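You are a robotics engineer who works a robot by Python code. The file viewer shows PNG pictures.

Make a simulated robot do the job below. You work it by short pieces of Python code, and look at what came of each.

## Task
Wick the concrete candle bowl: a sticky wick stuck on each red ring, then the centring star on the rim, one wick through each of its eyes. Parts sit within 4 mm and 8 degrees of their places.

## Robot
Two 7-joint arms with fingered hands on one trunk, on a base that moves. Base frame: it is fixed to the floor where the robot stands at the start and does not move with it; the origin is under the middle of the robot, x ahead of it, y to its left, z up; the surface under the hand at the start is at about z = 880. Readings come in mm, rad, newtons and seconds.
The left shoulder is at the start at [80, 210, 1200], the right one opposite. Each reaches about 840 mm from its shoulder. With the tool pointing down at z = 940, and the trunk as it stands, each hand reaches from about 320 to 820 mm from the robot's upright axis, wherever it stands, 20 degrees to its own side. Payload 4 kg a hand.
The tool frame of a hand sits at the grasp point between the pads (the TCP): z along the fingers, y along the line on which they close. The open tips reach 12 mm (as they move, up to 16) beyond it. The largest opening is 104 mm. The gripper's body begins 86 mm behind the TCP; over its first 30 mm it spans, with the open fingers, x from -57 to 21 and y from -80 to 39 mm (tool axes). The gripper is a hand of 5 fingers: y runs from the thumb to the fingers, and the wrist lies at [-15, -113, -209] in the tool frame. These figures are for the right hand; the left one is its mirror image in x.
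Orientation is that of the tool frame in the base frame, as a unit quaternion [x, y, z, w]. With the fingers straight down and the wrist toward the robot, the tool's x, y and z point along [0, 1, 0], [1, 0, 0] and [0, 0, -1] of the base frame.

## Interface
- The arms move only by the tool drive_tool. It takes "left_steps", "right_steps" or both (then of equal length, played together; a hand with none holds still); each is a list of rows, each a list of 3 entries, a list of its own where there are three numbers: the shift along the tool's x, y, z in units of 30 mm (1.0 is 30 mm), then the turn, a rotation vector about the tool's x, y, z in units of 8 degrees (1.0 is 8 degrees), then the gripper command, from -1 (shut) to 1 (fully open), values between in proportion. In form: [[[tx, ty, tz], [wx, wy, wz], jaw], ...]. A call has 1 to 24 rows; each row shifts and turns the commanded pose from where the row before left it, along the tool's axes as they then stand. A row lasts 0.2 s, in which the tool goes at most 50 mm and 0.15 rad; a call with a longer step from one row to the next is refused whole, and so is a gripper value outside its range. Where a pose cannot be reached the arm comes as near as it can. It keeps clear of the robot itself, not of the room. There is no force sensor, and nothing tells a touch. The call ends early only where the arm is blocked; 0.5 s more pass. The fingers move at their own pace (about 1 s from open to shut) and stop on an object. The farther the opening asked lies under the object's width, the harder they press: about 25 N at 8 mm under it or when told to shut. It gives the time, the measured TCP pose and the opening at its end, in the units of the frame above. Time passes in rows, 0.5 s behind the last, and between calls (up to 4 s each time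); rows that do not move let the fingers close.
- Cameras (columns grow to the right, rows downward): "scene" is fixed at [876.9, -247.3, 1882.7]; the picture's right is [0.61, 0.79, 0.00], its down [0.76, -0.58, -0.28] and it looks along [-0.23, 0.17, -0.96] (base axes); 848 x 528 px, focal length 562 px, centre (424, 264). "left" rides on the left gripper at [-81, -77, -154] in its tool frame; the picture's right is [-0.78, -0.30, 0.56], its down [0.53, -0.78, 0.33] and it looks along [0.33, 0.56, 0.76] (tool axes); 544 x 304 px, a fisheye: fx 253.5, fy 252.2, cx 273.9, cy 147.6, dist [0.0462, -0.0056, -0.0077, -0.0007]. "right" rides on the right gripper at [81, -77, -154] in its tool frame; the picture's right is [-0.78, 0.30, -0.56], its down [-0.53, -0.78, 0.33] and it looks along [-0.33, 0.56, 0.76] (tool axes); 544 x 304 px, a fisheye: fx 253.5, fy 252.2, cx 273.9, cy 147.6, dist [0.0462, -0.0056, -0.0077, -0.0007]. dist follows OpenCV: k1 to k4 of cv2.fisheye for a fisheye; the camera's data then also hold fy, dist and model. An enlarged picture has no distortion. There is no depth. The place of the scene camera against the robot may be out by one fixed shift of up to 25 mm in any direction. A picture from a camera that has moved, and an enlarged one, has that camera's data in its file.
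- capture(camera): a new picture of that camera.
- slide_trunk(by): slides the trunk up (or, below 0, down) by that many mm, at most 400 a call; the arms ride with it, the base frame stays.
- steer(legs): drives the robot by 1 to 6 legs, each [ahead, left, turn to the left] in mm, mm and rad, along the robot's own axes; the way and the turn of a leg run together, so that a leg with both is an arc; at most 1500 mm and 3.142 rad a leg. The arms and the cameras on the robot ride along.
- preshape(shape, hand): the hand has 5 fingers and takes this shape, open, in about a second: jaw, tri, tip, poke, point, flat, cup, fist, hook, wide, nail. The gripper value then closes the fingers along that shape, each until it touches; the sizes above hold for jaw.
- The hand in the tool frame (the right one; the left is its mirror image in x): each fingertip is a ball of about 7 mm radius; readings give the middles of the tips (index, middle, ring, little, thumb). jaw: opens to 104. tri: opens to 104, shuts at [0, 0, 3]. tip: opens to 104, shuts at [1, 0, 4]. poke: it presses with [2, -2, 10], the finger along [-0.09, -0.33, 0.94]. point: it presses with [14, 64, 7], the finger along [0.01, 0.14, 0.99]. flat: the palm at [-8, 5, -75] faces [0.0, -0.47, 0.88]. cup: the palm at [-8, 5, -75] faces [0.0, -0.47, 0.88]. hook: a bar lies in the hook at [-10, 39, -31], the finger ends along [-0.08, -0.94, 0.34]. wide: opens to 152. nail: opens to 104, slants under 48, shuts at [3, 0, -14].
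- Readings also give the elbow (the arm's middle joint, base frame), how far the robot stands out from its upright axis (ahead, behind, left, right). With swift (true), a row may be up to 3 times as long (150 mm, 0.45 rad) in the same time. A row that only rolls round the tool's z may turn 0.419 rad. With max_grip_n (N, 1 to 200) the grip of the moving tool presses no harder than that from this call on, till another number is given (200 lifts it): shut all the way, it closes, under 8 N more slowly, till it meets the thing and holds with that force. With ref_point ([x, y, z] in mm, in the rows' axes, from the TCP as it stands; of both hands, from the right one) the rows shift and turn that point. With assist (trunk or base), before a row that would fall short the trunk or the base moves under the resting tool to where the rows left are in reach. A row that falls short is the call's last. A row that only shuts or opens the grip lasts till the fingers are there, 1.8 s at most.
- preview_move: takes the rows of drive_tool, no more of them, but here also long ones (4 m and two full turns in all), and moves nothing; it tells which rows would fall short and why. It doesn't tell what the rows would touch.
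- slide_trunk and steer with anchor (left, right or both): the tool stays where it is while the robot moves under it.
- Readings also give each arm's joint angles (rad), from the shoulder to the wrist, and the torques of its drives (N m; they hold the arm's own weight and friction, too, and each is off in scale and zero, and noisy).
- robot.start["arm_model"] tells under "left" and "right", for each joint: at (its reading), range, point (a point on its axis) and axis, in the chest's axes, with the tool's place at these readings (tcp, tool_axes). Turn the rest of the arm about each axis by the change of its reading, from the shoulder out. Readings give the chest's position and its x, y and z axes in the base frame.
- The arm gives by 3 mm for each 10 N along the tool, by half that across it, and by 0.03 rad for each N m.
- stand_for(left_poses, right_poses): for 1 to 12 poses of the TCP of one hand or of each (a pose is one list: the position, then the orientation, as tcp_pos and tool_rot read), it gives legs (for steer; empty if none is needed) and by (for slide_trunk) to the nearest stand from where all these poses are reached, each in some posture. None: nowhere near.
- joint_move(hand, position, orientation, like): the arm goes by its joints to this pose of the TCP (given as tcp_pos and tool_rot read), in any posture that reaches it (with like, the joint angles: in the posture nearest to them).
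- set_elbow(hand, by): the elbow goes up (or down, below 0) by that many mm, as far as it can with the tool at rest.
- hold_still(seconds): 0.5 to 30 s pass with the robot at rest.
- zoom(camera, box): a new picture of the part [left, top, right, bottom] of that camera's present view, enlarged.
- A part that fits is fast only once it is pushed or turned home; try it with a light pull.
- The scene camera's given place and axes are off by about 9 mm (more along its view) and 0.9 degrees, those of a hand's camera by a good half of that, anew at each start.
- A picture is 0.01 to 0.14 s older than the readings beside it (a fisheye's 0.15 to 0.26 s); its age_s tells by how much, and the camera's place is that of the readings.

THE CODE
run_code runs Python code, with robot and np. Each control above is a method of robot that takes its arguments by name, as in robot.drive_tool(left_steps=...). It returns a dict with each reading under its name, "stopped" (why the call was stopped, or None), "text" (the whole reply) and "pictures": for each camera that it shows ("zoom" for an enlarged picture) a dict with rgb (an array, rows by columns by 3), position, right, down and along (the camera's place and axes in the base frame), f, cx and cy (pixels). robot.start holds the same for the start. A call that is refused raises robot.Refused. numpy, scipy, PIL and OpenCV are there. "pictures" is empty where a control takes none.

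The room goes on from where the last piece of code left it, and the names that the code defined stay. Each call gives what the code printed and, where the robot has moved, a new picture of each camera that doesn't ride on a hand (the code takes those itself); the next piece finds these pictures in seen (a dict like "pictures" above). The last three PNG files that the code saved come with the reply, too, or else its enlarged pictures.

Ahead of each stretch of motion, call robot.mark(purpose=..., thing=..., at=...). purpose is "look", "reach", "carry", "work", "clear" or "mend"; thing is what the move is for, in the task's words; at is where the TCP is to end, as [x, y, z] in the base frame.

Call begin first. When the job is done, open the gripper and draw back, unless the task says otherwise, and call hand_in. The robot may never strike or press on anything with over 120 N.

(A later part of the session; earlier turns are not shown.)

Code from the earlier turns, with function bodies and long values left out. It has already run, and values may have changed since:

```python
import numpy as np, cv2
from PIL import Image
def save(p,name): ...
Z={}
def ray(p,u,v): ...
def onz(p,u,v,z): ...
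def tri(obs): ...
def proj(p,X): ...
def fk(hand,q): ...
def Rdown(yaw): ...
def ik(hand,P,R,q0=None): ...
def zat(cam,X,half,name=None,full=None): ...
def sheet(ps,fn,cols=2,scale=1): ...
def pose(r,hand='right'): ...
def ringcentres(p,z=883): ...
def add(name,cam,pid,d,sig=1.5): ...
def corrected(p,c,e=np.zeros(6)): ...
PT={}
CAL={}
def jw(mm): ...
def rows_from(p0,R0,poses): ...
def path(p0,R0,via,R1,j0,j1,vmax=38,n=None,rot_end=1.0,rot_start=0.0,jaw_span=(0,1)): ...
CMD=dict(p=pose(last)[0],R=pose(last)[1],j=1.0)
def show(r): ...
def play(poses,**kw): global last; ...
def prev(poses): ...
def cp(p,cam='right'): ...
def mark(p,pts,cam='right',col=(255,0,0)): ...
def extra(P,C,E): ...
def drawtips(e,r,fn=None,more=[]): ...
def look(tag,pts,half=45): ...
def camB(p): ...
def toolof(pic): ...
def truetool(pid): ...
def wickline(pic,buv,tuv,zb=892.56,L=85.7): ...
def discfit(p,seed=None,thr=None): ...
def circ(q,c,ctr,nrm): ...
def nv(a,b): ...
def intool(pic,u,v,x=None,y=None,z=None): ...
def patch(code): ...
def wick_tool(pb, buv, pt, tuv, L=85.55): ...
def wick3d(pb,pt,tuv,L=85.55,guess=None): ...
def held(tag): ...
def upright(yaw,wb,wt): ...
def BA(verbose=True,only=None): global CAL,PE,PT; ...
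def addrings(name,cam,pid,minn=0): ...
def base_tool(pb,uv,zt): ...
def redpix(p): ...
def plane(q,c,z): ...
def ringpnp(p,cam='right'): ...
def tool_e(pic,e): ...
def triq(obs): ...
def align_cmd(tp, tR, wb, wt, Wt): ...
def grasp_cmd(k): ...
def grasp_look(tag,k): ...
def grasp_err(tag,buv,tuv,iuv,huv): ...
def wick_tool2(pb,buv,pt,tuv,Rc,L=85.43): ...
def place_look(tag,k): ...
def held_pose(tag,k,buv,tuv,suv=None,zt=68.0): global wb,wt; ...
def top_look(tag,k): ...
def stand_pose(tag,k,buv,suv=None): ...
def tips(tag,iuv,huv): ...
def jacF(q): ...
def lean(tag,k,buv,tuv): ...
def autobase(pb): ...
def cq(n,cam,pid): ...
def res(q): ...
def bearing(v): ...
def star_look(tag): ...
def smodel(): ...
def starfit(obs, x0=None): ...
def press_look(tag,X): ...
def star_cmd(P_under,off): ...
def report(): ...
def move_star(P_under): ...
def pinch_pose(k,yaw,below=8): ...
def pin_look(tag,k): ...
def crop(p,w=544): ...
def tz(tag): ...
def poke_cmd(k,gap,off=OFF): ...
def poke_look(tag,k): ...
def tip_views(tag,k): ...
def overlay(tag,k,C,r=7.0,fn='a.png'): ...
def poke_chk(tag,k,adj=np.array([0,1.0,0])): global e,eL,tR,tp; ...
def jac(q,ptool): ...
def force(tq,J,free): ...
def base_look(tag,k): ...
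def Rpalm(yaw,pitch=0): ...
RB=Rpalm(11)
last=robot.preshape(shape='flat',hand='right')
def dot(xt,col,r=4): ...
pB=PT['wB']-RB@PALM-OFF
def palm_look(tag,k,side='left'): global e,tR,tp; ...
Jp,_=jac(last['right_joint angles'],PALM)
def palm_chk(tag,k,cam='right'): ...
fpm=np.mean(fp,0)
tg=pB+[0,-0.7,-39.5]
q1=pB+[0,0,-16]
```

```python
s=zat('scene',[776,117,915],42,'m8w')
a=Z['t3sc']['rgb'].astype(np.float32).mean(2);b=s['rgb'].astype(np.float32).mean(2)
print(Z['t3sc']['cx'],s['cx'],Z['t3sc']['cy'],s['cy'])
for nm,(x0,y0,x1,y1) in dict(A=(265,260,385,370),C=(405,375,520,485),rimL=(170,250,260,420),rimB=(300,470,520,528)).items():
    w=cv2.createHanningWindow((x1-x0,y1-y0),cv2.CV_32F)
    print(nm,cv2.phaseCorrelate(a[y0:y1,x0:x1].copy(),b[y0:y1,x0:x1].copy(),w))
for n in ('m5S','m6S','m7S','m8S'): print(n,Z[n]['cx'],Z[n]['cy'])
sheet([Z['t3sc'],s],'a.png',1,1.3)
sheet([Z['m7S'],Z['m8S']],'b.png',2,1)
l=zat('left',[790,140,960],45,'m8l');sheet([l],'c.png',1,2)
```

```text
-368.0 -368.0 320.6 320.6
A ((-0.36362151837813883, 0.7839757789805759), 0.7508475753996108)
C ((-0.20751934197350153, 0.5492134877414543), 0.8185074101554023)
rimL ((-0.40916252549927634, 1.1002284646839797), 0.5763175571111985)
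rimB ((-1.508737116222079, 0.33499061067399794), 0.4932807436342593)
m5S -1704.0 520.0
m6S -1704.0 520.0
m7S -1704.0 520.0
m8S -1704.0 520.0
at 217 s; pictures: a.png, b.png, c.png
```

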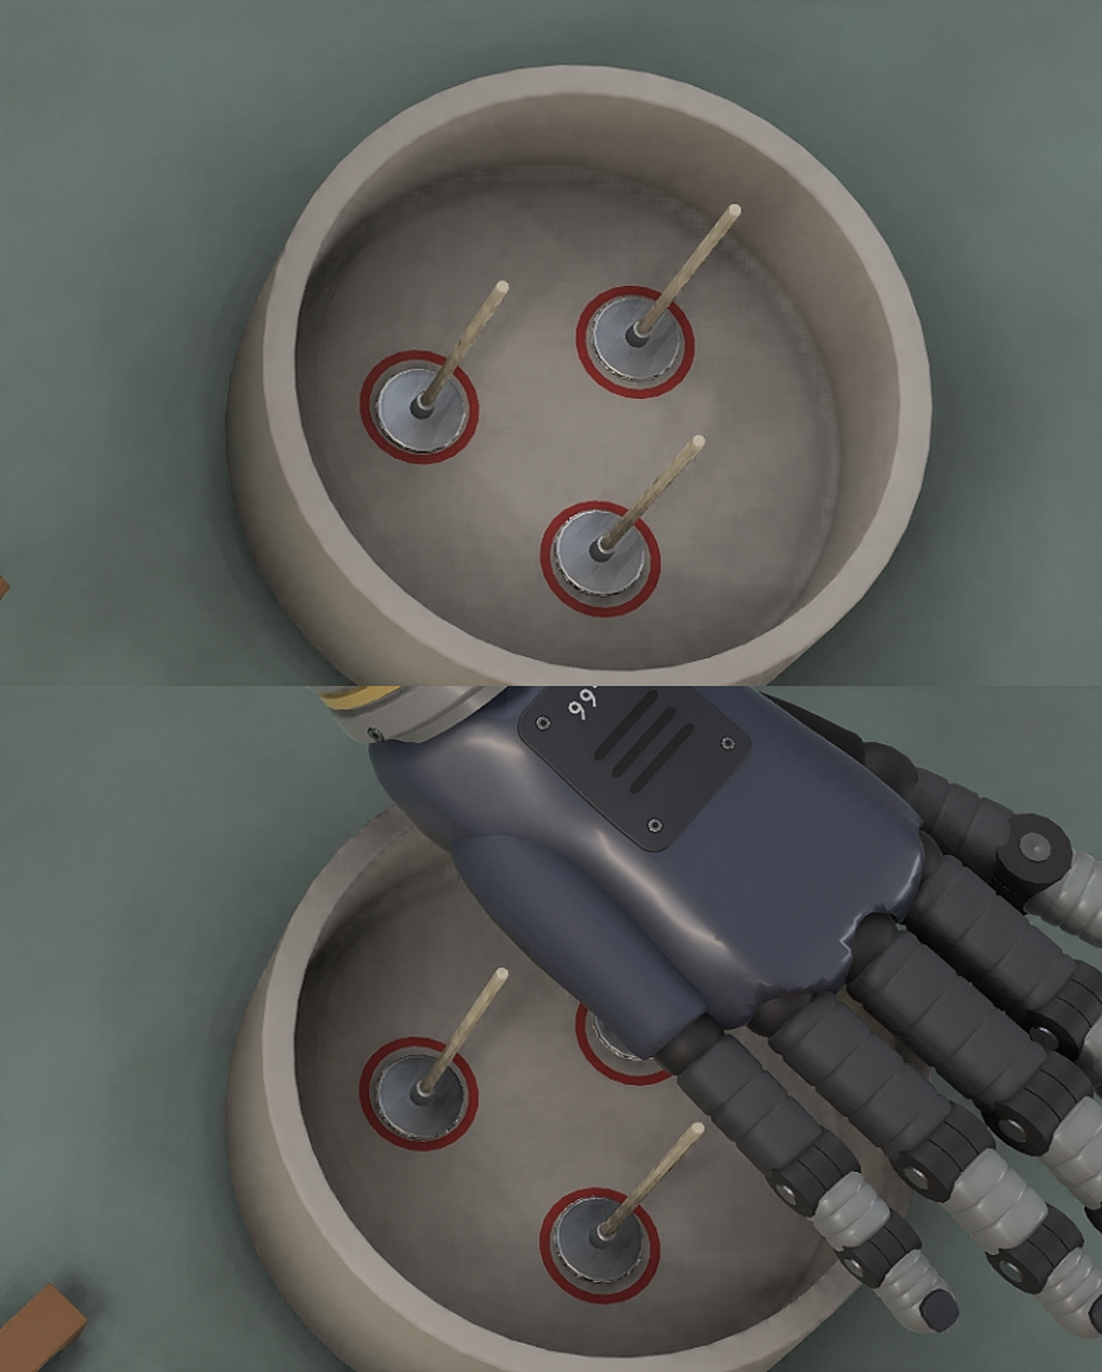

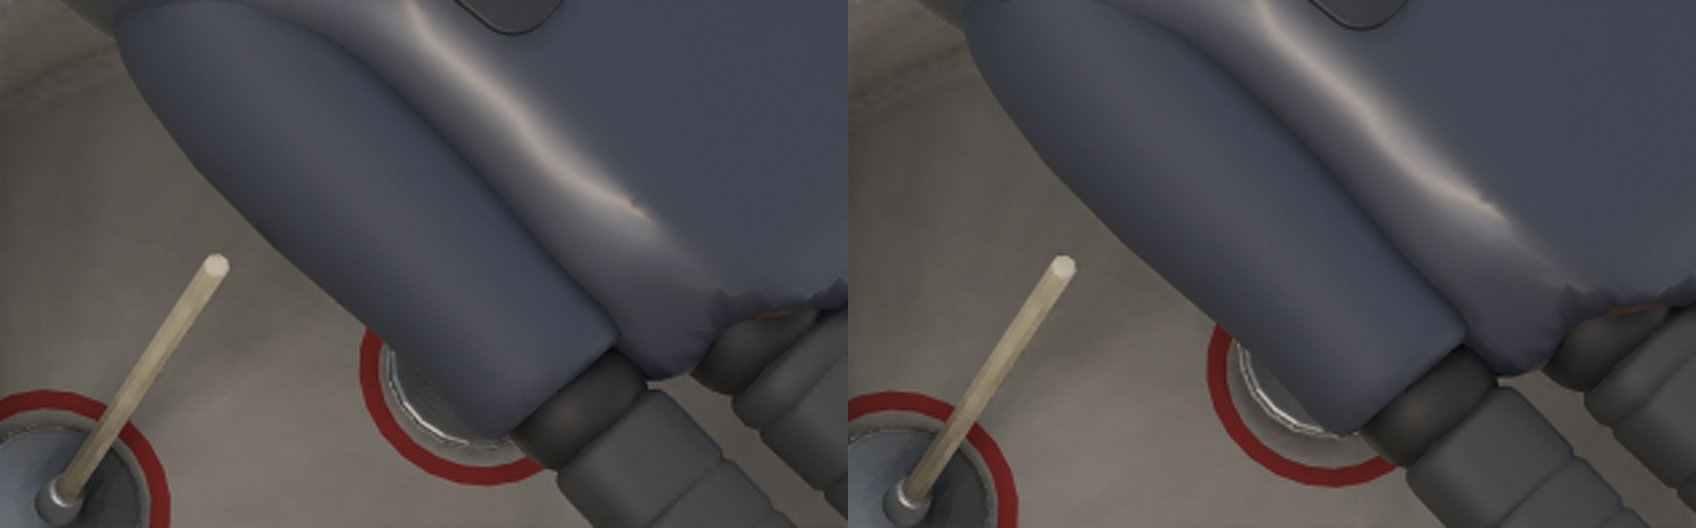

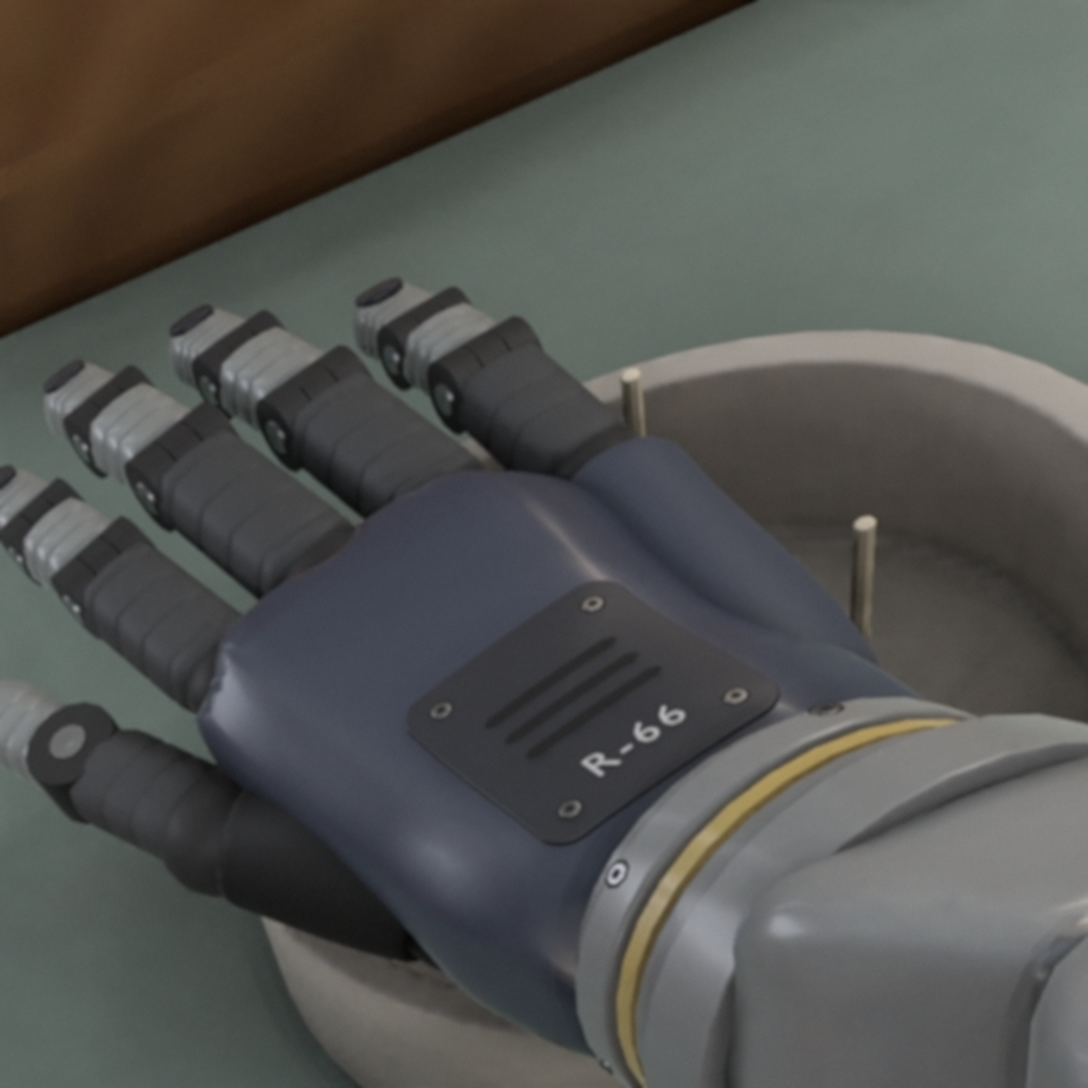

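```python
s0=zat('scene',PT['rB'],7,'m9S0')
last=robot.hold_still(seconds=2.0)
s1=zat('scene',PT['rB'],7,'m9S1');force(last['right_joint torques'],Jp,fpm)
sheet([s0,s1],'a.png',2,1)
F=robot.capture(camera='right')['pictures']['right']
c=zat('right',[775,130,925],70,'m9r',F);sheet([c],'b.png',1,2)
```

```text
Fz only -0.2 F [ 0.94  0.56 -0.63] per joint [704.01   0.92  -1.03  -0.49  -0.43   1.08  19.16]
at 219 s; pictures: scene, a.png, b.png
```

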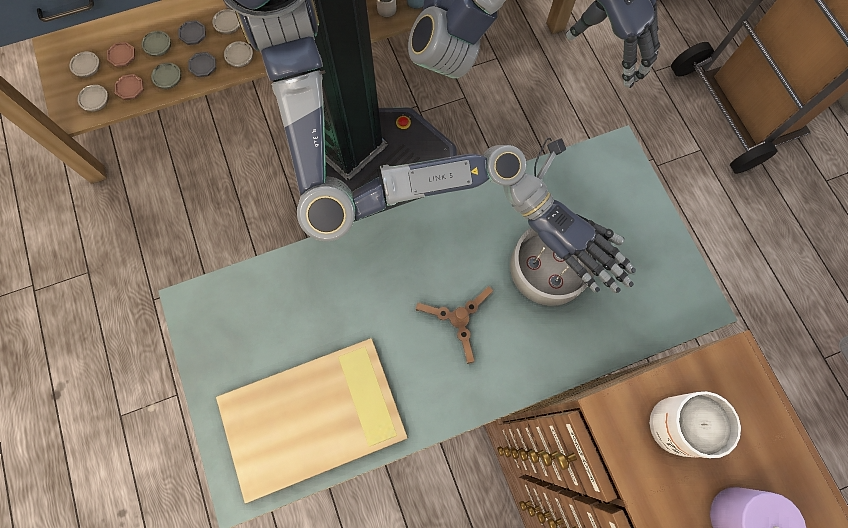

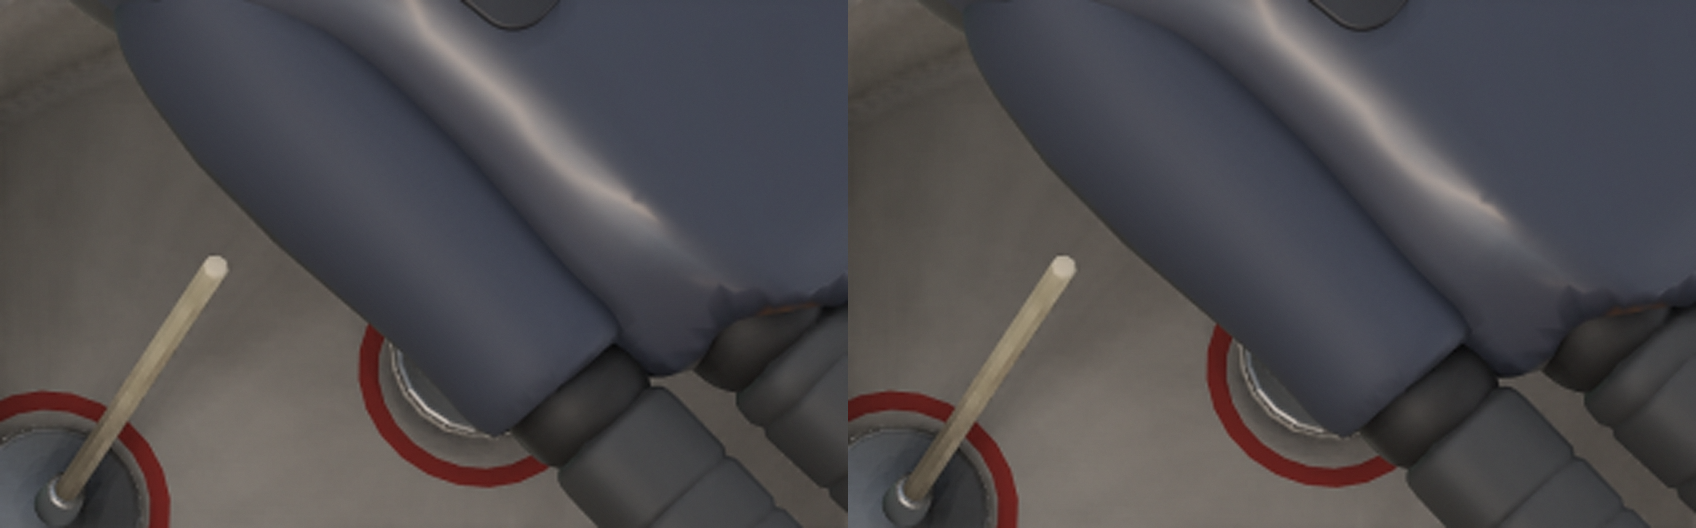

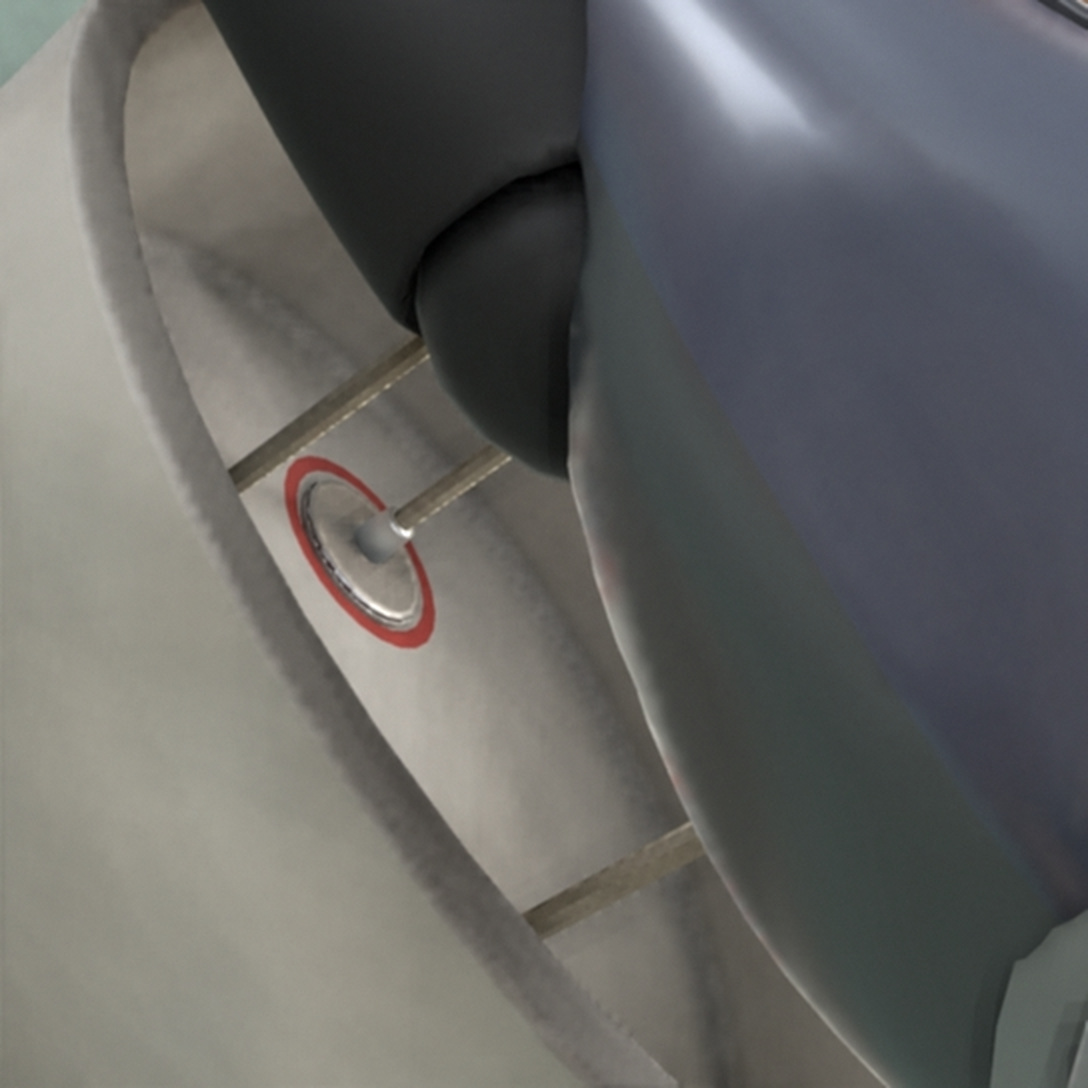

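```python
q2=pB+[0,0,-8]
robot.mark(purpose='clear',thing='wick',at=[float(x) for x in q2])
play([(pB+[0,0,dz],RB,1) for dz in (-14,-11,-8,-8,-8,-8)]);force(last['right_joint torques'],Jp,fpm)
palm_chk('m10','B')
s1=zat('scene',PT['rB'],7,'m10S1');sheet([Z['m9S1'],s1],'b.png',2,1)
```

```text
t 220.4 stop None tcp [798.7 170.3 902.5] cmd [798.06 170.7  903.09] rot err deg [ 0.14 -0.27  0.24] open 0.0
 tips [13.2, 95.6, -24.1] [40.5, 56.0, -46.8] q [0.489, 0.923, -1.491, 1.487, -0.133, -1.012, 1.264] tq [0.74, 8.33, 3.06, 4.09, -1.01, 0.47, 0.12]
Fz only -0.1 F [ 1.5   0.98 -0.75] per joint [-381.34    1.45   -0.76   -1.14   -0.43    2.06   26.46]
pnp [1.58 0.86 1.02] [-0.01 -0.04  0.  ] rms 0.590675218886187 1131
palm point - top [ 0.91  0.24 -8.39] true-cmd [ 2.05 -0.18 -1.03]
at 220 s; pictures: scene, a.png, b.png
```

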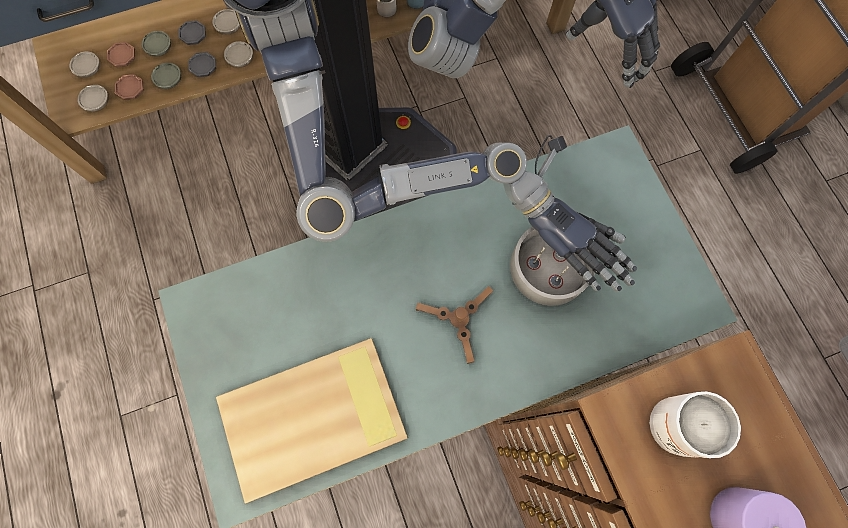

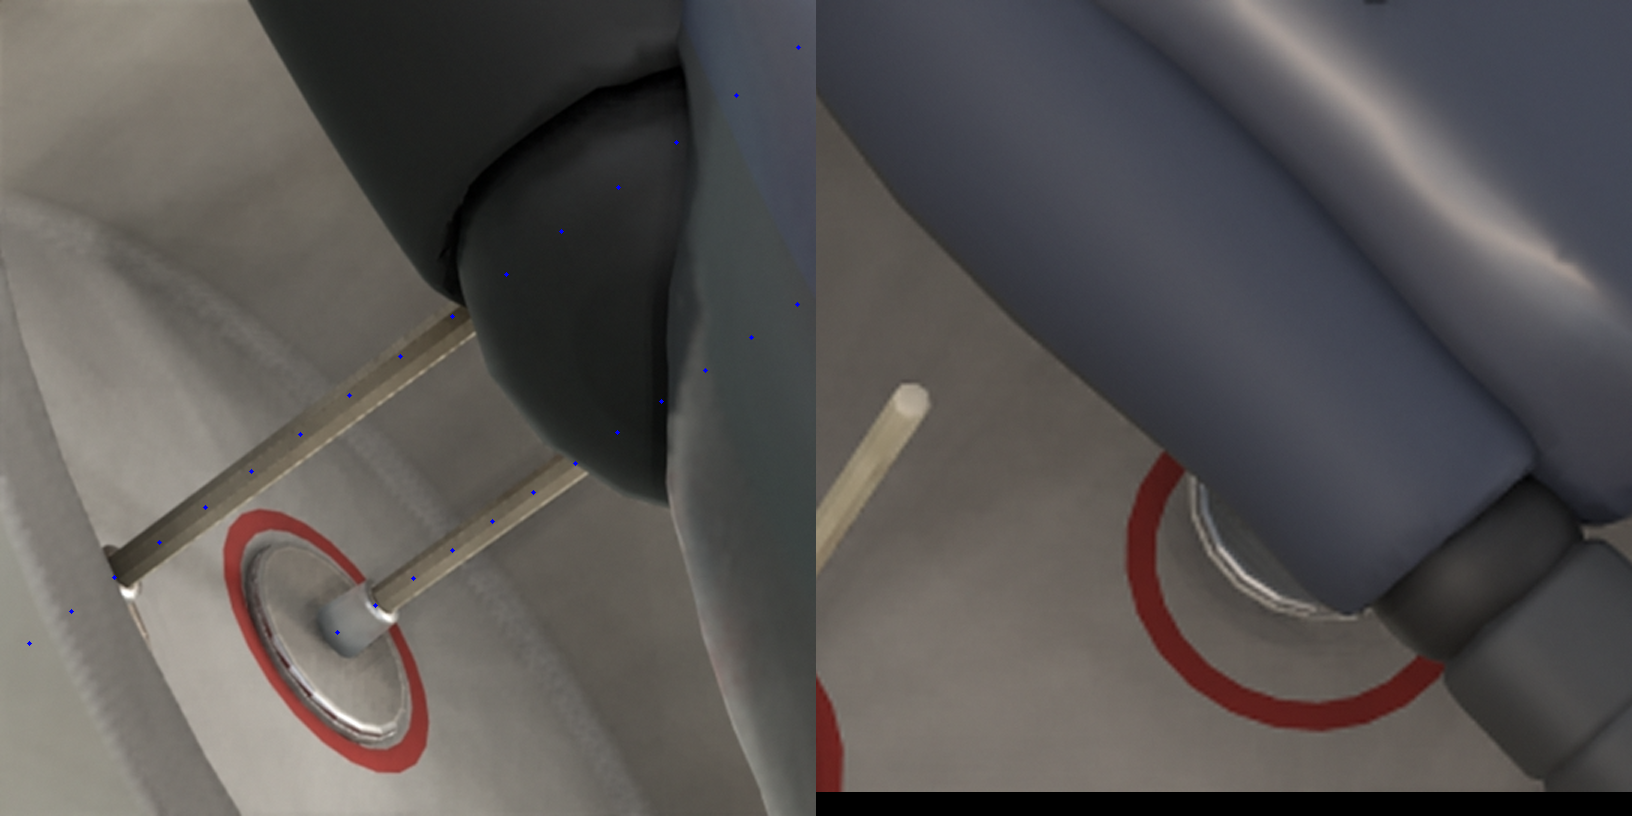

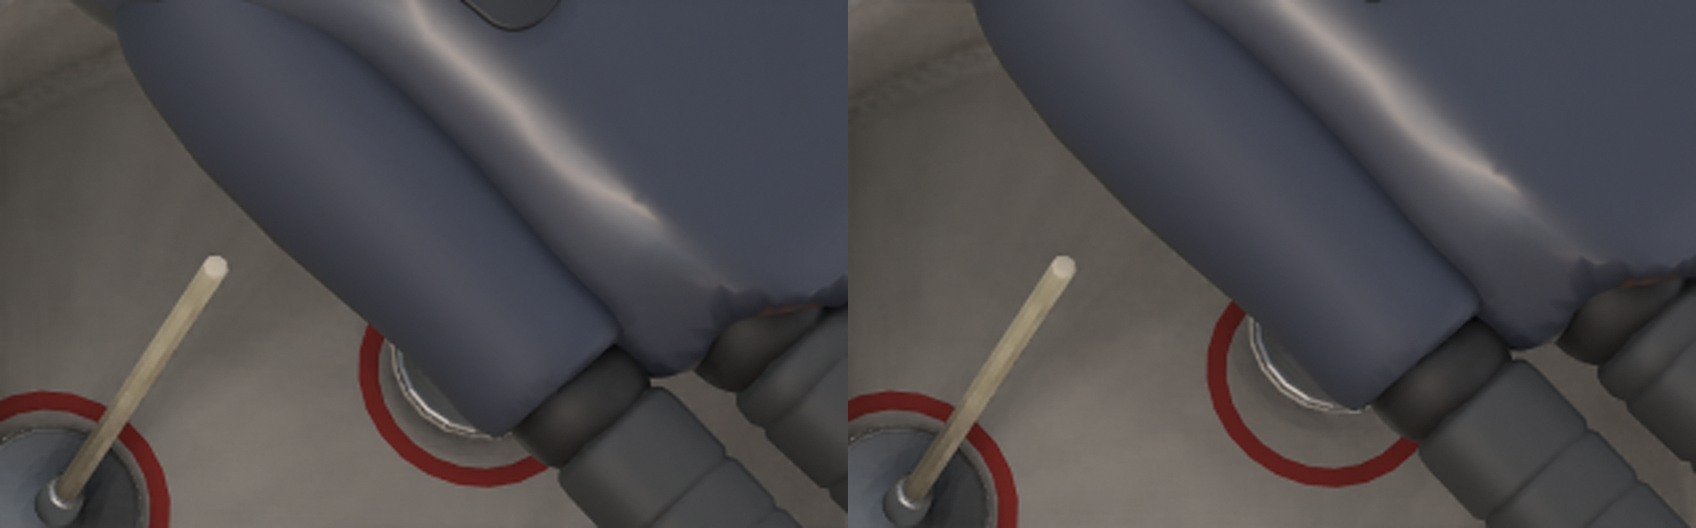

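```python
def shift(a,b,box):
    x0,y0,x1,y1=box;A=Z[a]['rgb'].astype(np.float32);B=Z[b]['rgb'].astype(np.float32)
    fa=np.clip(A[...,0]-A[...,1],0,None)[y0:y1,x0:x1];fb=np.clip(B[...,0]-B[...,1],0,None)[y0:y1,x0:x1]
    def cen(f):
        m=f>0.5*f.max();ys,xs=np.nonzero(m);w=f[m];return np.array([xs@w,ys@w])/w.sum()
    return cen(fb)-cen(fa)
for n in ('m2S','m3S','m4S','m5S','m6S','m7S','m8S','m10S'):
    print(n,'ring A',shift('m1S',n,(0,380,190,528)),'ring B low arc',shift('m1S',n,(400,450,500,500)))
```

```text
m2S ring A [-0.32 -0.13] ring B low arc [ 0.14 -0.04]
m3S ring A [-0.58 -0.28] ring B low arc [0.22 0.03]
m4S ring A [-0.56 -0.31] ring B low arc [-0.01 -0.03]
m5S ring A [-0.92 -0.81] ring B low arc [ 0.03 -0.03]
m6S ring A [-1.13 -0.85] ring B low arc [ 0.11 -0.01]
m7S ring A [-1.67 -0.63] ring B low arc [0.08 0.22]
m8S ring A [-2.22 -0.05] ring B low arc [-1.42  1.19]
m10S ring A [-1.63  0.43] ring B low arc [-1.13  1.2 ]
at 220 s; pictures: none, as the robot has not moved
```

```python
import inspect, linecache
print(CMD)
print({k:(np.round(v,2) if hasattr(v,'shape') else v) for k,v in PT.items()})
print(last.keys())
print(last['text'])
from PIL import Image
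ps=robot.capture(camera='scene')['pictures']['scene']
pl=robot.capture(camera='left')['pictures']['left']
pr=robot.capture(camera='right')['pictures']['right']
Image.fromarray(ps['rgb']).save('s.png'); Image.fromarray(pl['rgb']).resize((1088,608)).save('l.png'); Image.fromarray(pr['rgb']).resize((1088,608)).save('r.png')
```

```text
{'p': array([798.06, 170.7 , 903.09]), 'R': array([[-0.19,  0.87,  0.46],
       [ 0.98,  0.17,  0.09],
       [ 0.  ,  0.47, -0.88]]), 'j': 1}
{'b1': array([ 713.15, -268.7 ,  893.43]), 'b2': array([ 766.08, -283.44,  893.44]), 'b3': array([ 819.03, -298.29,  893.42]), 'bn': array([ 705.71, -272.92,  893.41]), 'e1': array([ 705.36, -400.54,  905.97]), 'e2': array([ 691.33, -450.69,  905.97]), 'e3': array([ 741.73, -437.63,  905.97]), 'k': array([ 712.73, -429.17,  950.7 ]), 'rA': array([753.7 ,  96.96, 891.91]), 'rB': array([770.81, 146.  , 891.89]), 'rC': array([804.7 , 106.56, 891.9 ]), 't1': array([ 713.19, -268.7 ,  978.96]), 't2': array([ 766.11, -283.38,  978.93]), 't3': array([ 819.02, -298.34,  978.98]), 'tn': array([ 705.78, -272.95,  978.98]), 'wA': array([754.33,  96.6 , 978.8 ]), 'wB': array([770.08, 146.15, 978.8 ]), 'wC': array([803.52, 107.12, 978.8 ]), 'y1': array([ 682.63, -286.22,  892.29]), 'y2': array([ 695.91, -238.35,  892.28]), 'y3': array([ 849.6 , -280.91,  892.27]), 'y4': array([ 836.02, -328.47,  892.3 ])}
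dict_keys(['stopped', 'text', 'time_s', 'left_tcp_pos', 'left_tool_rot', 'left_opening', 'left_shape', 'left_fingertips', 'left_joint angles', 'left_joint torques', 'left_elbow', 'right_tcp_pos', 'right_tool_rot', 'right_opening', 'right_shape', 'right_fingertips', 'right_joint angles', 'right_joint torques', 'right_elbow', "right joints allow a turn about the tool's z of", 'trunk travel left (down, up)', 'robot x, y, heading', 'stands out', 'chest position', 'chest axes', 'pictures'])
time_s: 220.4
left_tcp_pos: [589.1, 307.0, 1139.6]
left_tool_rot: [0.645, 0.764, -0.001, -0.001]
left_opening: 103.4
left_shape: jaw
left_fingertips: [[-6.3, 58.1, 3.2], [10.9, 58.6, 4.1], [27.9, 60.3, -0.6], [42.7, 57.7, -19.4], [-0.2, -59.3, 1.5]]
left_joint angles: [-0.918, 1.302, 0.639, 1.916, -1.056, -2.016, -0.511]
left_joint torques: [-0.03, 10.89, -3.06, 0.41, 0.44, 0.65, -0.1]
left_elbow: [406.3, 141.2, 1107.1]
right_tcp_pos: [798.7, 170.3, 902.5]
right_tool_rot: [0.615, 0.749, 0.19, 0.155]
right_opening: 0.0
right_shape: flat
right_fingertips: [[13.2, 95.6, -24.1], [-10.4, 106.9, -19.5], [-33.2, 97.9, -23.8], [-55.4, 74.9, -36.0], [40.5, 56.0, -46.8]]
right_joint angles: [0.489, 0.923, -1.491, 1.487, -0.133, -1.012, 1.264]
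right_joint torques: [0.74, 8.33, 3.06, 4.09, -1.01, 0.47, 0.12]
right_elbow: [492.4, -161.6, 1015.6]
right joints allow a turn about the tool's z of: [2.443, -6.283]
trunk travel left (down, up): [-575.0, 265.0]
robot x, y, heading: [160.5, 129.4, 0.171]
stands out: [733.0, 270.0, 300.0, 413.0]
chest position: [161.7, 125.6, 1197.8]
chest axes: [[0.9857, 0.1684, -0.0027], [-0.1684, 0.9857, 0.0007], [0.0028, -0.0002, 1.0]]
at 220 s; pictures: s.png, l.png, r.png
```

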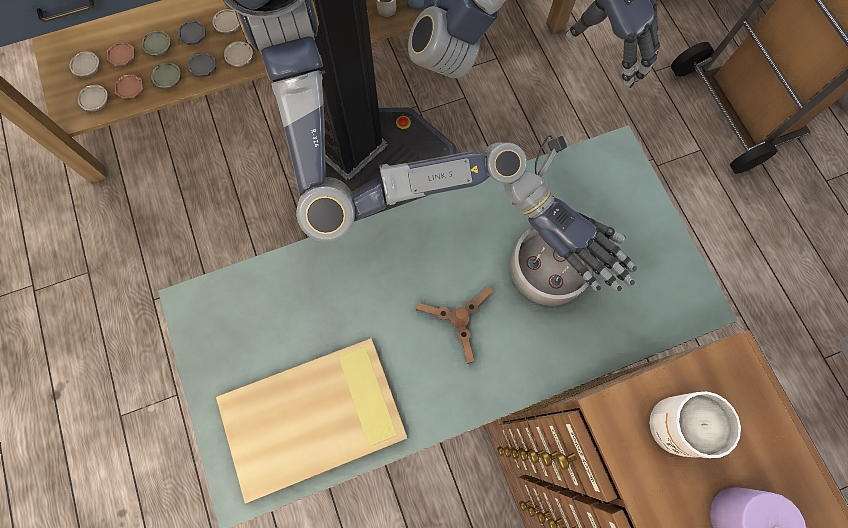

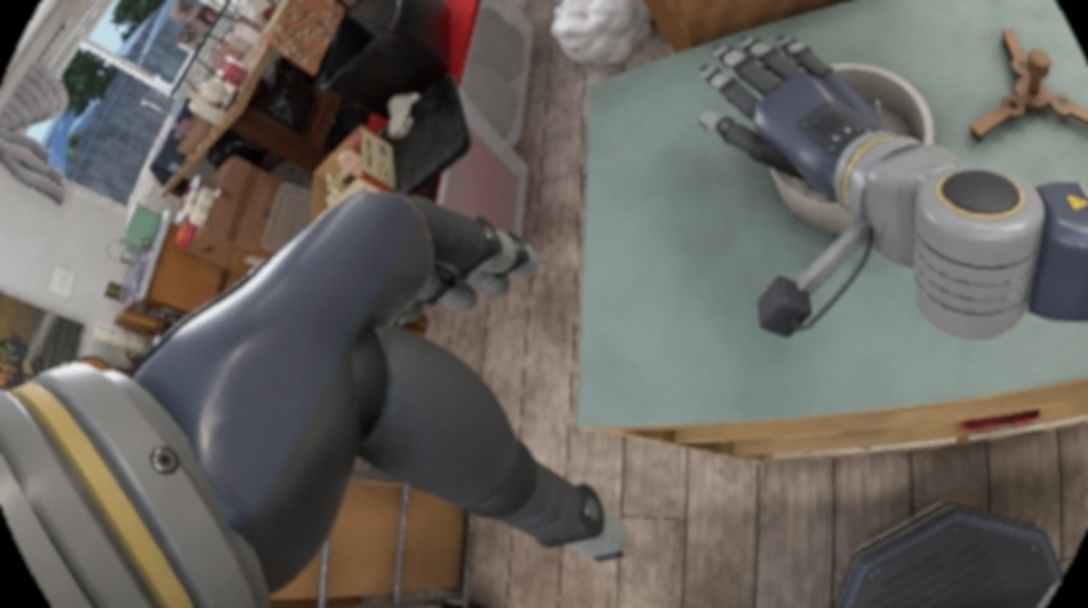

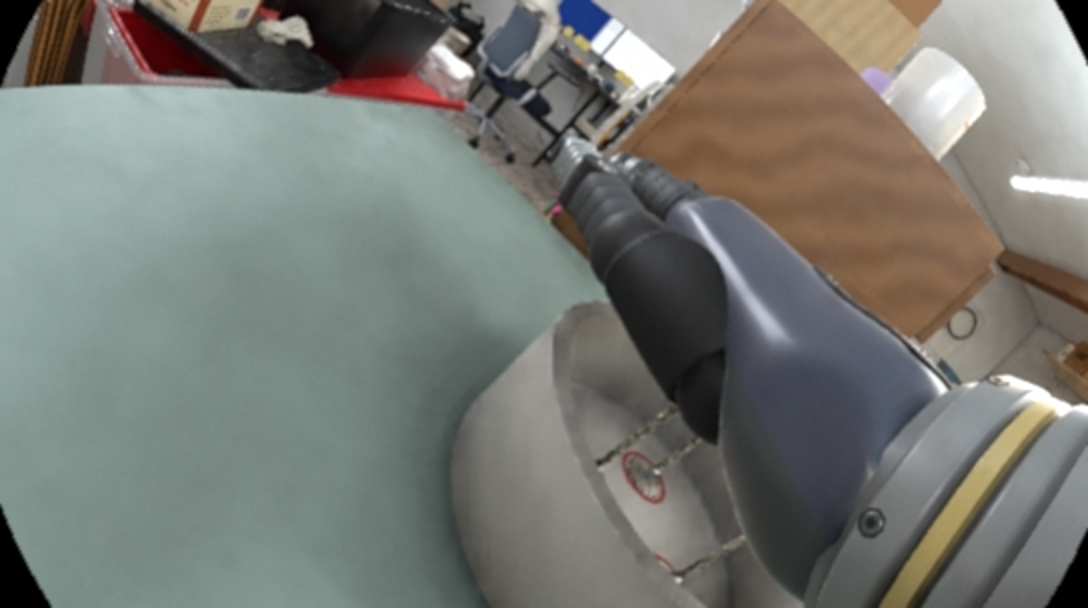

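```python
s1=zat('scene',PT['rB'],9,'n0S1')
q=corrected(s1,CAL['scene'],PE['s'])
im=s1['rgb'].copy()
for dz,col in ((0,(0,255,0)),(8,(0,0,255))):
    a=np.linspace(0,2*np.pi,40)
    for x,y in proj(q,np.c_[PT['rB'][0]+8*np.cos(a),PT['rB'][1]+8*np.sin(a),np.full(40,PT['rB'][2]+dz)]): cv2.circle(im,(int(x),int(y)),1,col,-1)
sheet([im,Z['m1S']],'a.png',2,1)
sheet([Z['m4S'],Z['m7S'],Z['m8S'],Z['m10S']],'b.png',2,0.9)
```

```text
at 220 s; pictures: a.png, b.png
```

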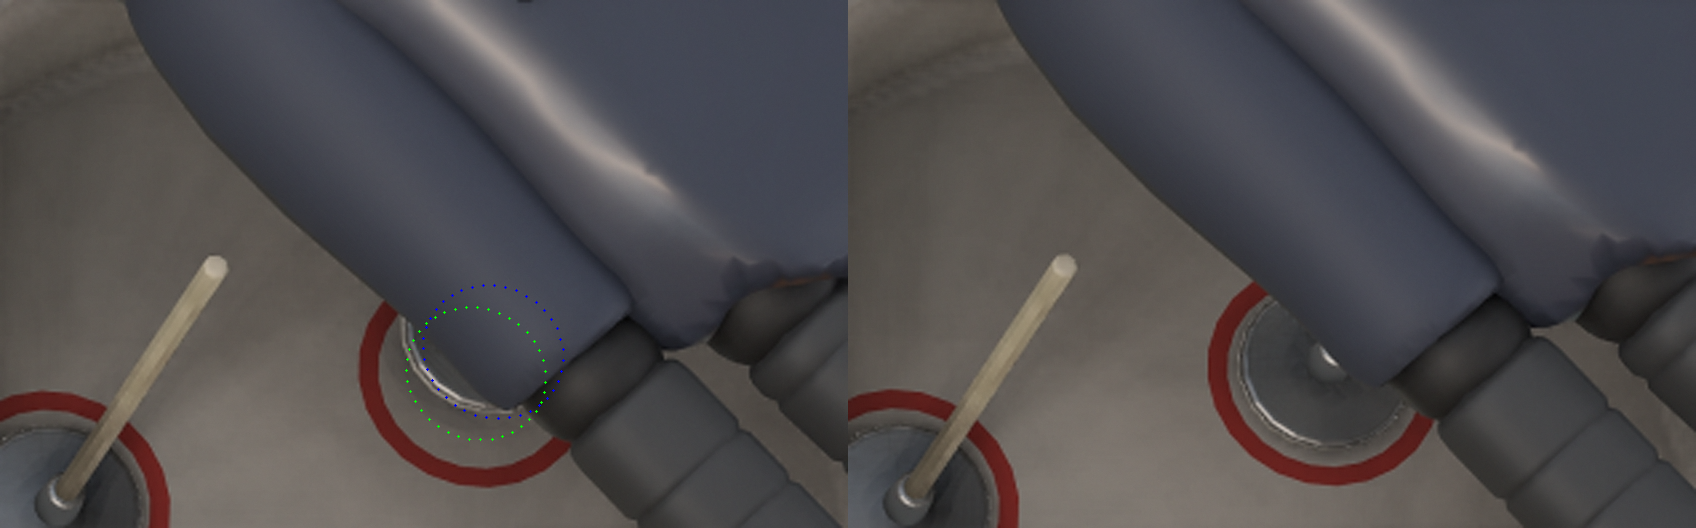

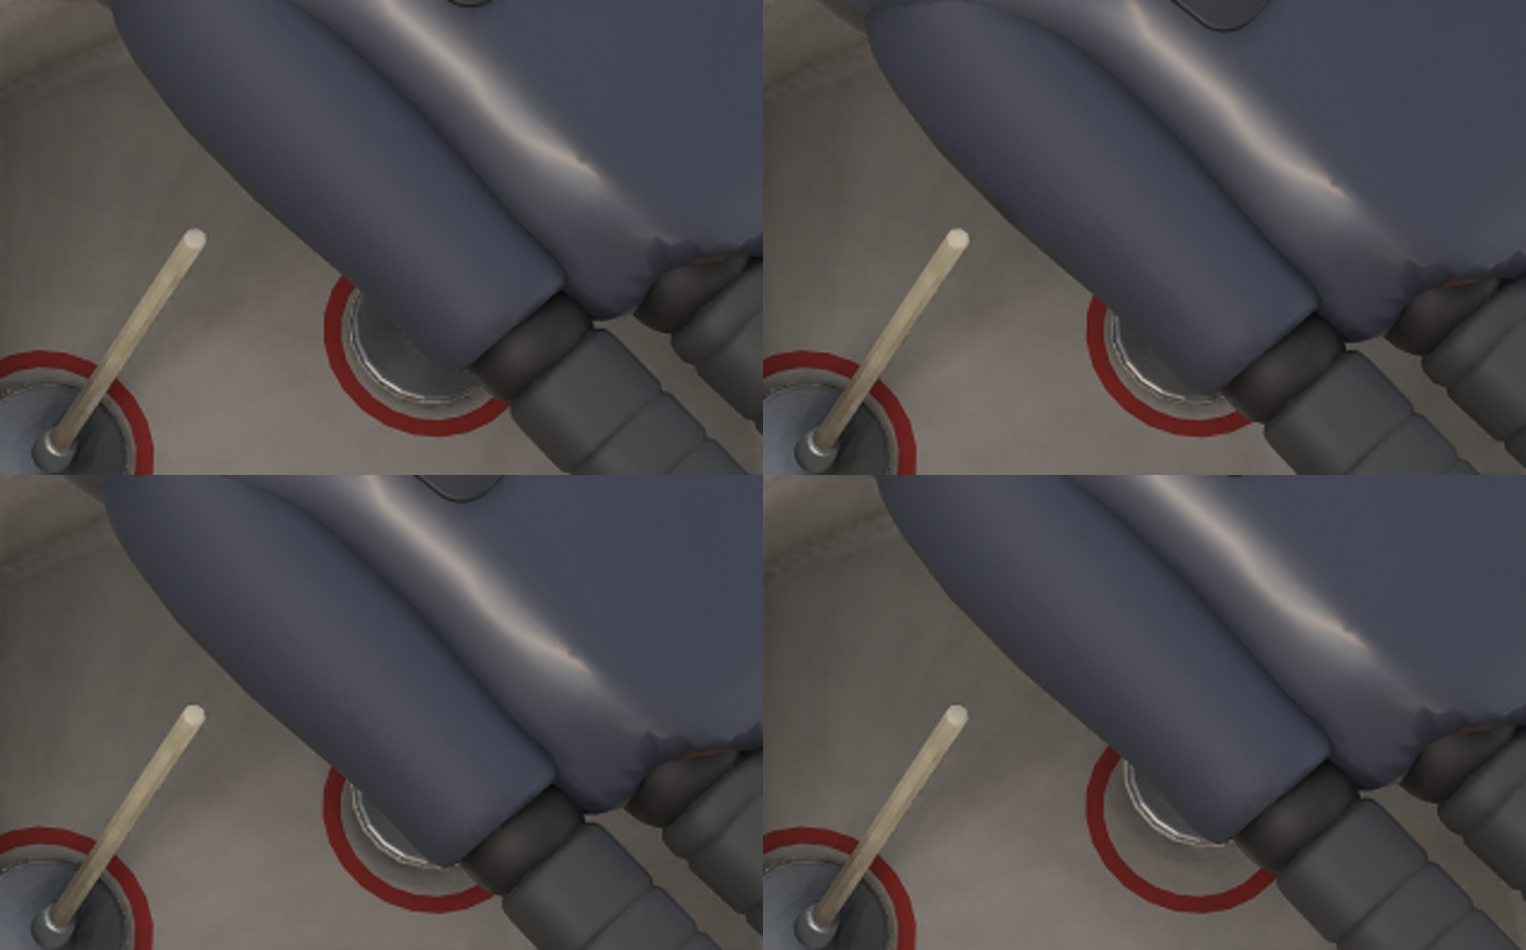

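```python
F=robot.capture(camera='right')['pictures']['right']
c=zat('right',[775,120,915],75,'n0bowl',F);eR=ringpnp(c,'right')
a=zat('right',PT['rB']+[0,0,25],22,'n0r',F);q=corrected(a,CAL['right'],eR)
im=a['rgb'].copy()
for z in range(0,60,5):
    x,y=proj(q,PT['rB']+[0,0,z])[0]; cv2.circle(im,(int(x),int(y)),2,(0,0,255),-1); cv2.putText(im,str(z),(int(x)+4,int(y)+12),0,0.4,(0,0,255),1)
sheet([im],'a.png',1,2)
```

```text
pnp [1.61 0.84 1.02] [-0.01 -0.04  0.  ] rms 0.5841205130831248 1119
at 220 s; pictures: a.png
```

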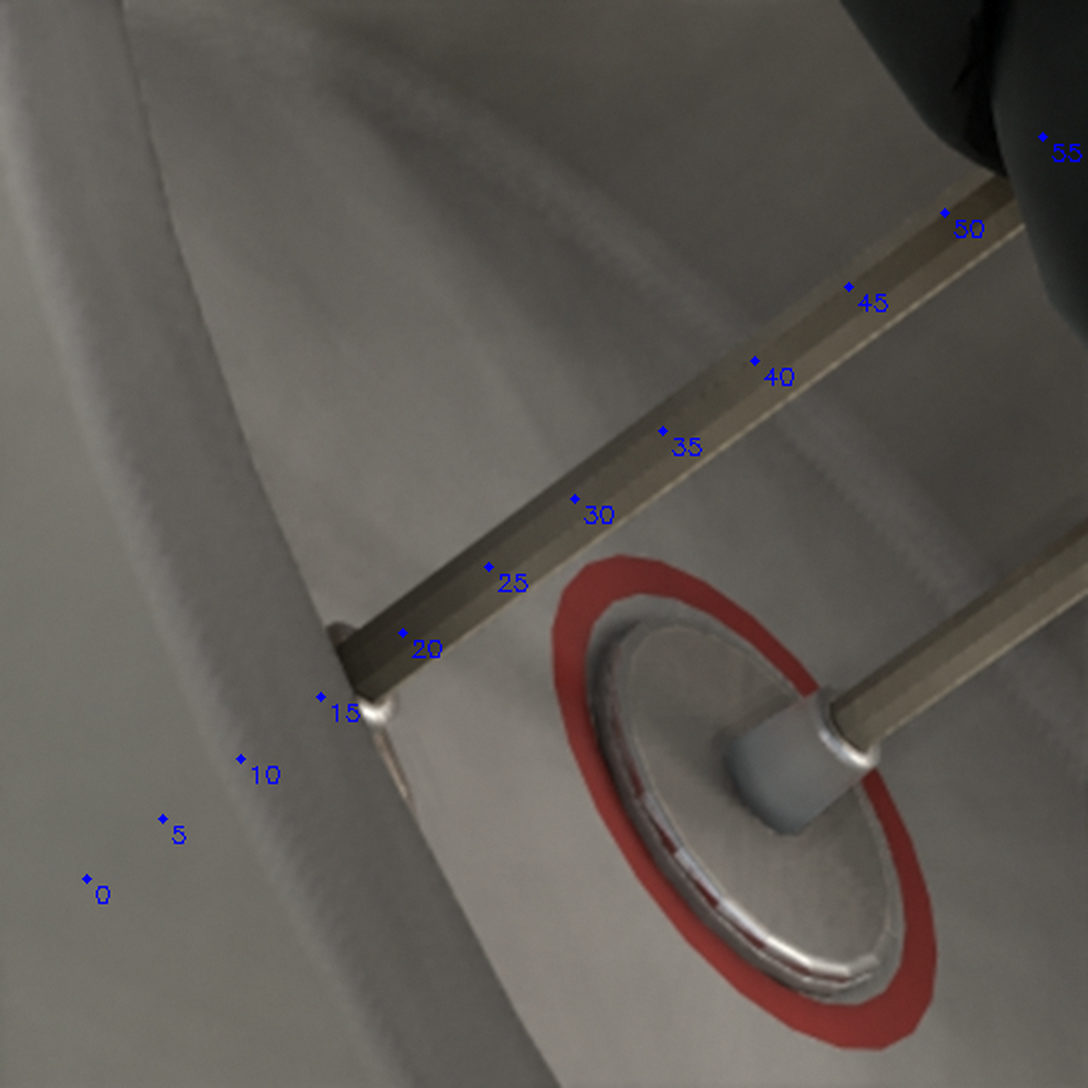

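```python
o=np.array([1.8,-0.7,0])
robot.mark(purpose='mend',thing='wick',at=[float(x) for x in pB+o-[0,0,30]])
TQ={}
def step(tag,ps):
    play([(pB+o+np.array(d,float),RB,1) for d in ps]);force(last['right_joint torques'],Jp,fpm);TQ[tag]=(np.array(last['right_joint torques']),np.array(last['right_tcp_pos']),CMD['p'].copy())
    zat('scene',PT['rB'],7,tag+'S');zat('right',PT['rB']+[0,0,25],22,tag+'R')
step('u0',[(-0.8,0.3,-10),(0,0,-13),(0,0,-15),(0,0,-15),(0,0,-15),(0,0,-15)])
step('u1',[(0,0,-17),(0,0,-19),(0,0,-19),(0,0,-19),(0,0,-19)])
sheet([Z['m9S1'],Z['u0S'],Z['u1S']],'a.png',3,0.7)
sheet([Z['n0r'],Z['u0R'],Z['u1R']],'b.png',3,1)
```

```text
t 221.7 stop None tcp [802.7 170.2 895.7] cmd [799.86 170.   896.09] rot err deg [ 0.14 -0.27  0.24] open 0.0
 tips [13.2, 95.6, -24.1] [40.5, 56.0, -46.8] q [0.487, 0.913, -1.492, 1.468, -0.147, -0.993, 1.271] tq [0.32, 8.91, 3.05, 3.73, -0.93, 0.53, 0.06]
Fz only 0.2 F [0.21 0.21 0.05] per joint [850.68   0.01  -0.73   0.42   0.14   0.88   4.56]
t 222.9 stop None tcp [800.8 170.5 891.5] cmd [799.86 170.   892.09] rot err deg [-0.01 -0.11  0.12] open 0.0
 tips [13.2, 95.6, -24.1] [40.5, 56.0, -46.8] q [0.487, 0.906, -1.496, 1.461, -0.154, -0.988, 1.274] tq [0.47, 8.77, 2.92, 3.26, -0.85, 0.41, 0.11]
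Fz only 0.9 F [-0.25  0.62  0.92] per joint [410.67   0.35  -0.28   2.46   0.72   3.24  22.81]
at 223 s; pictures: scene, a.png, b.png
```

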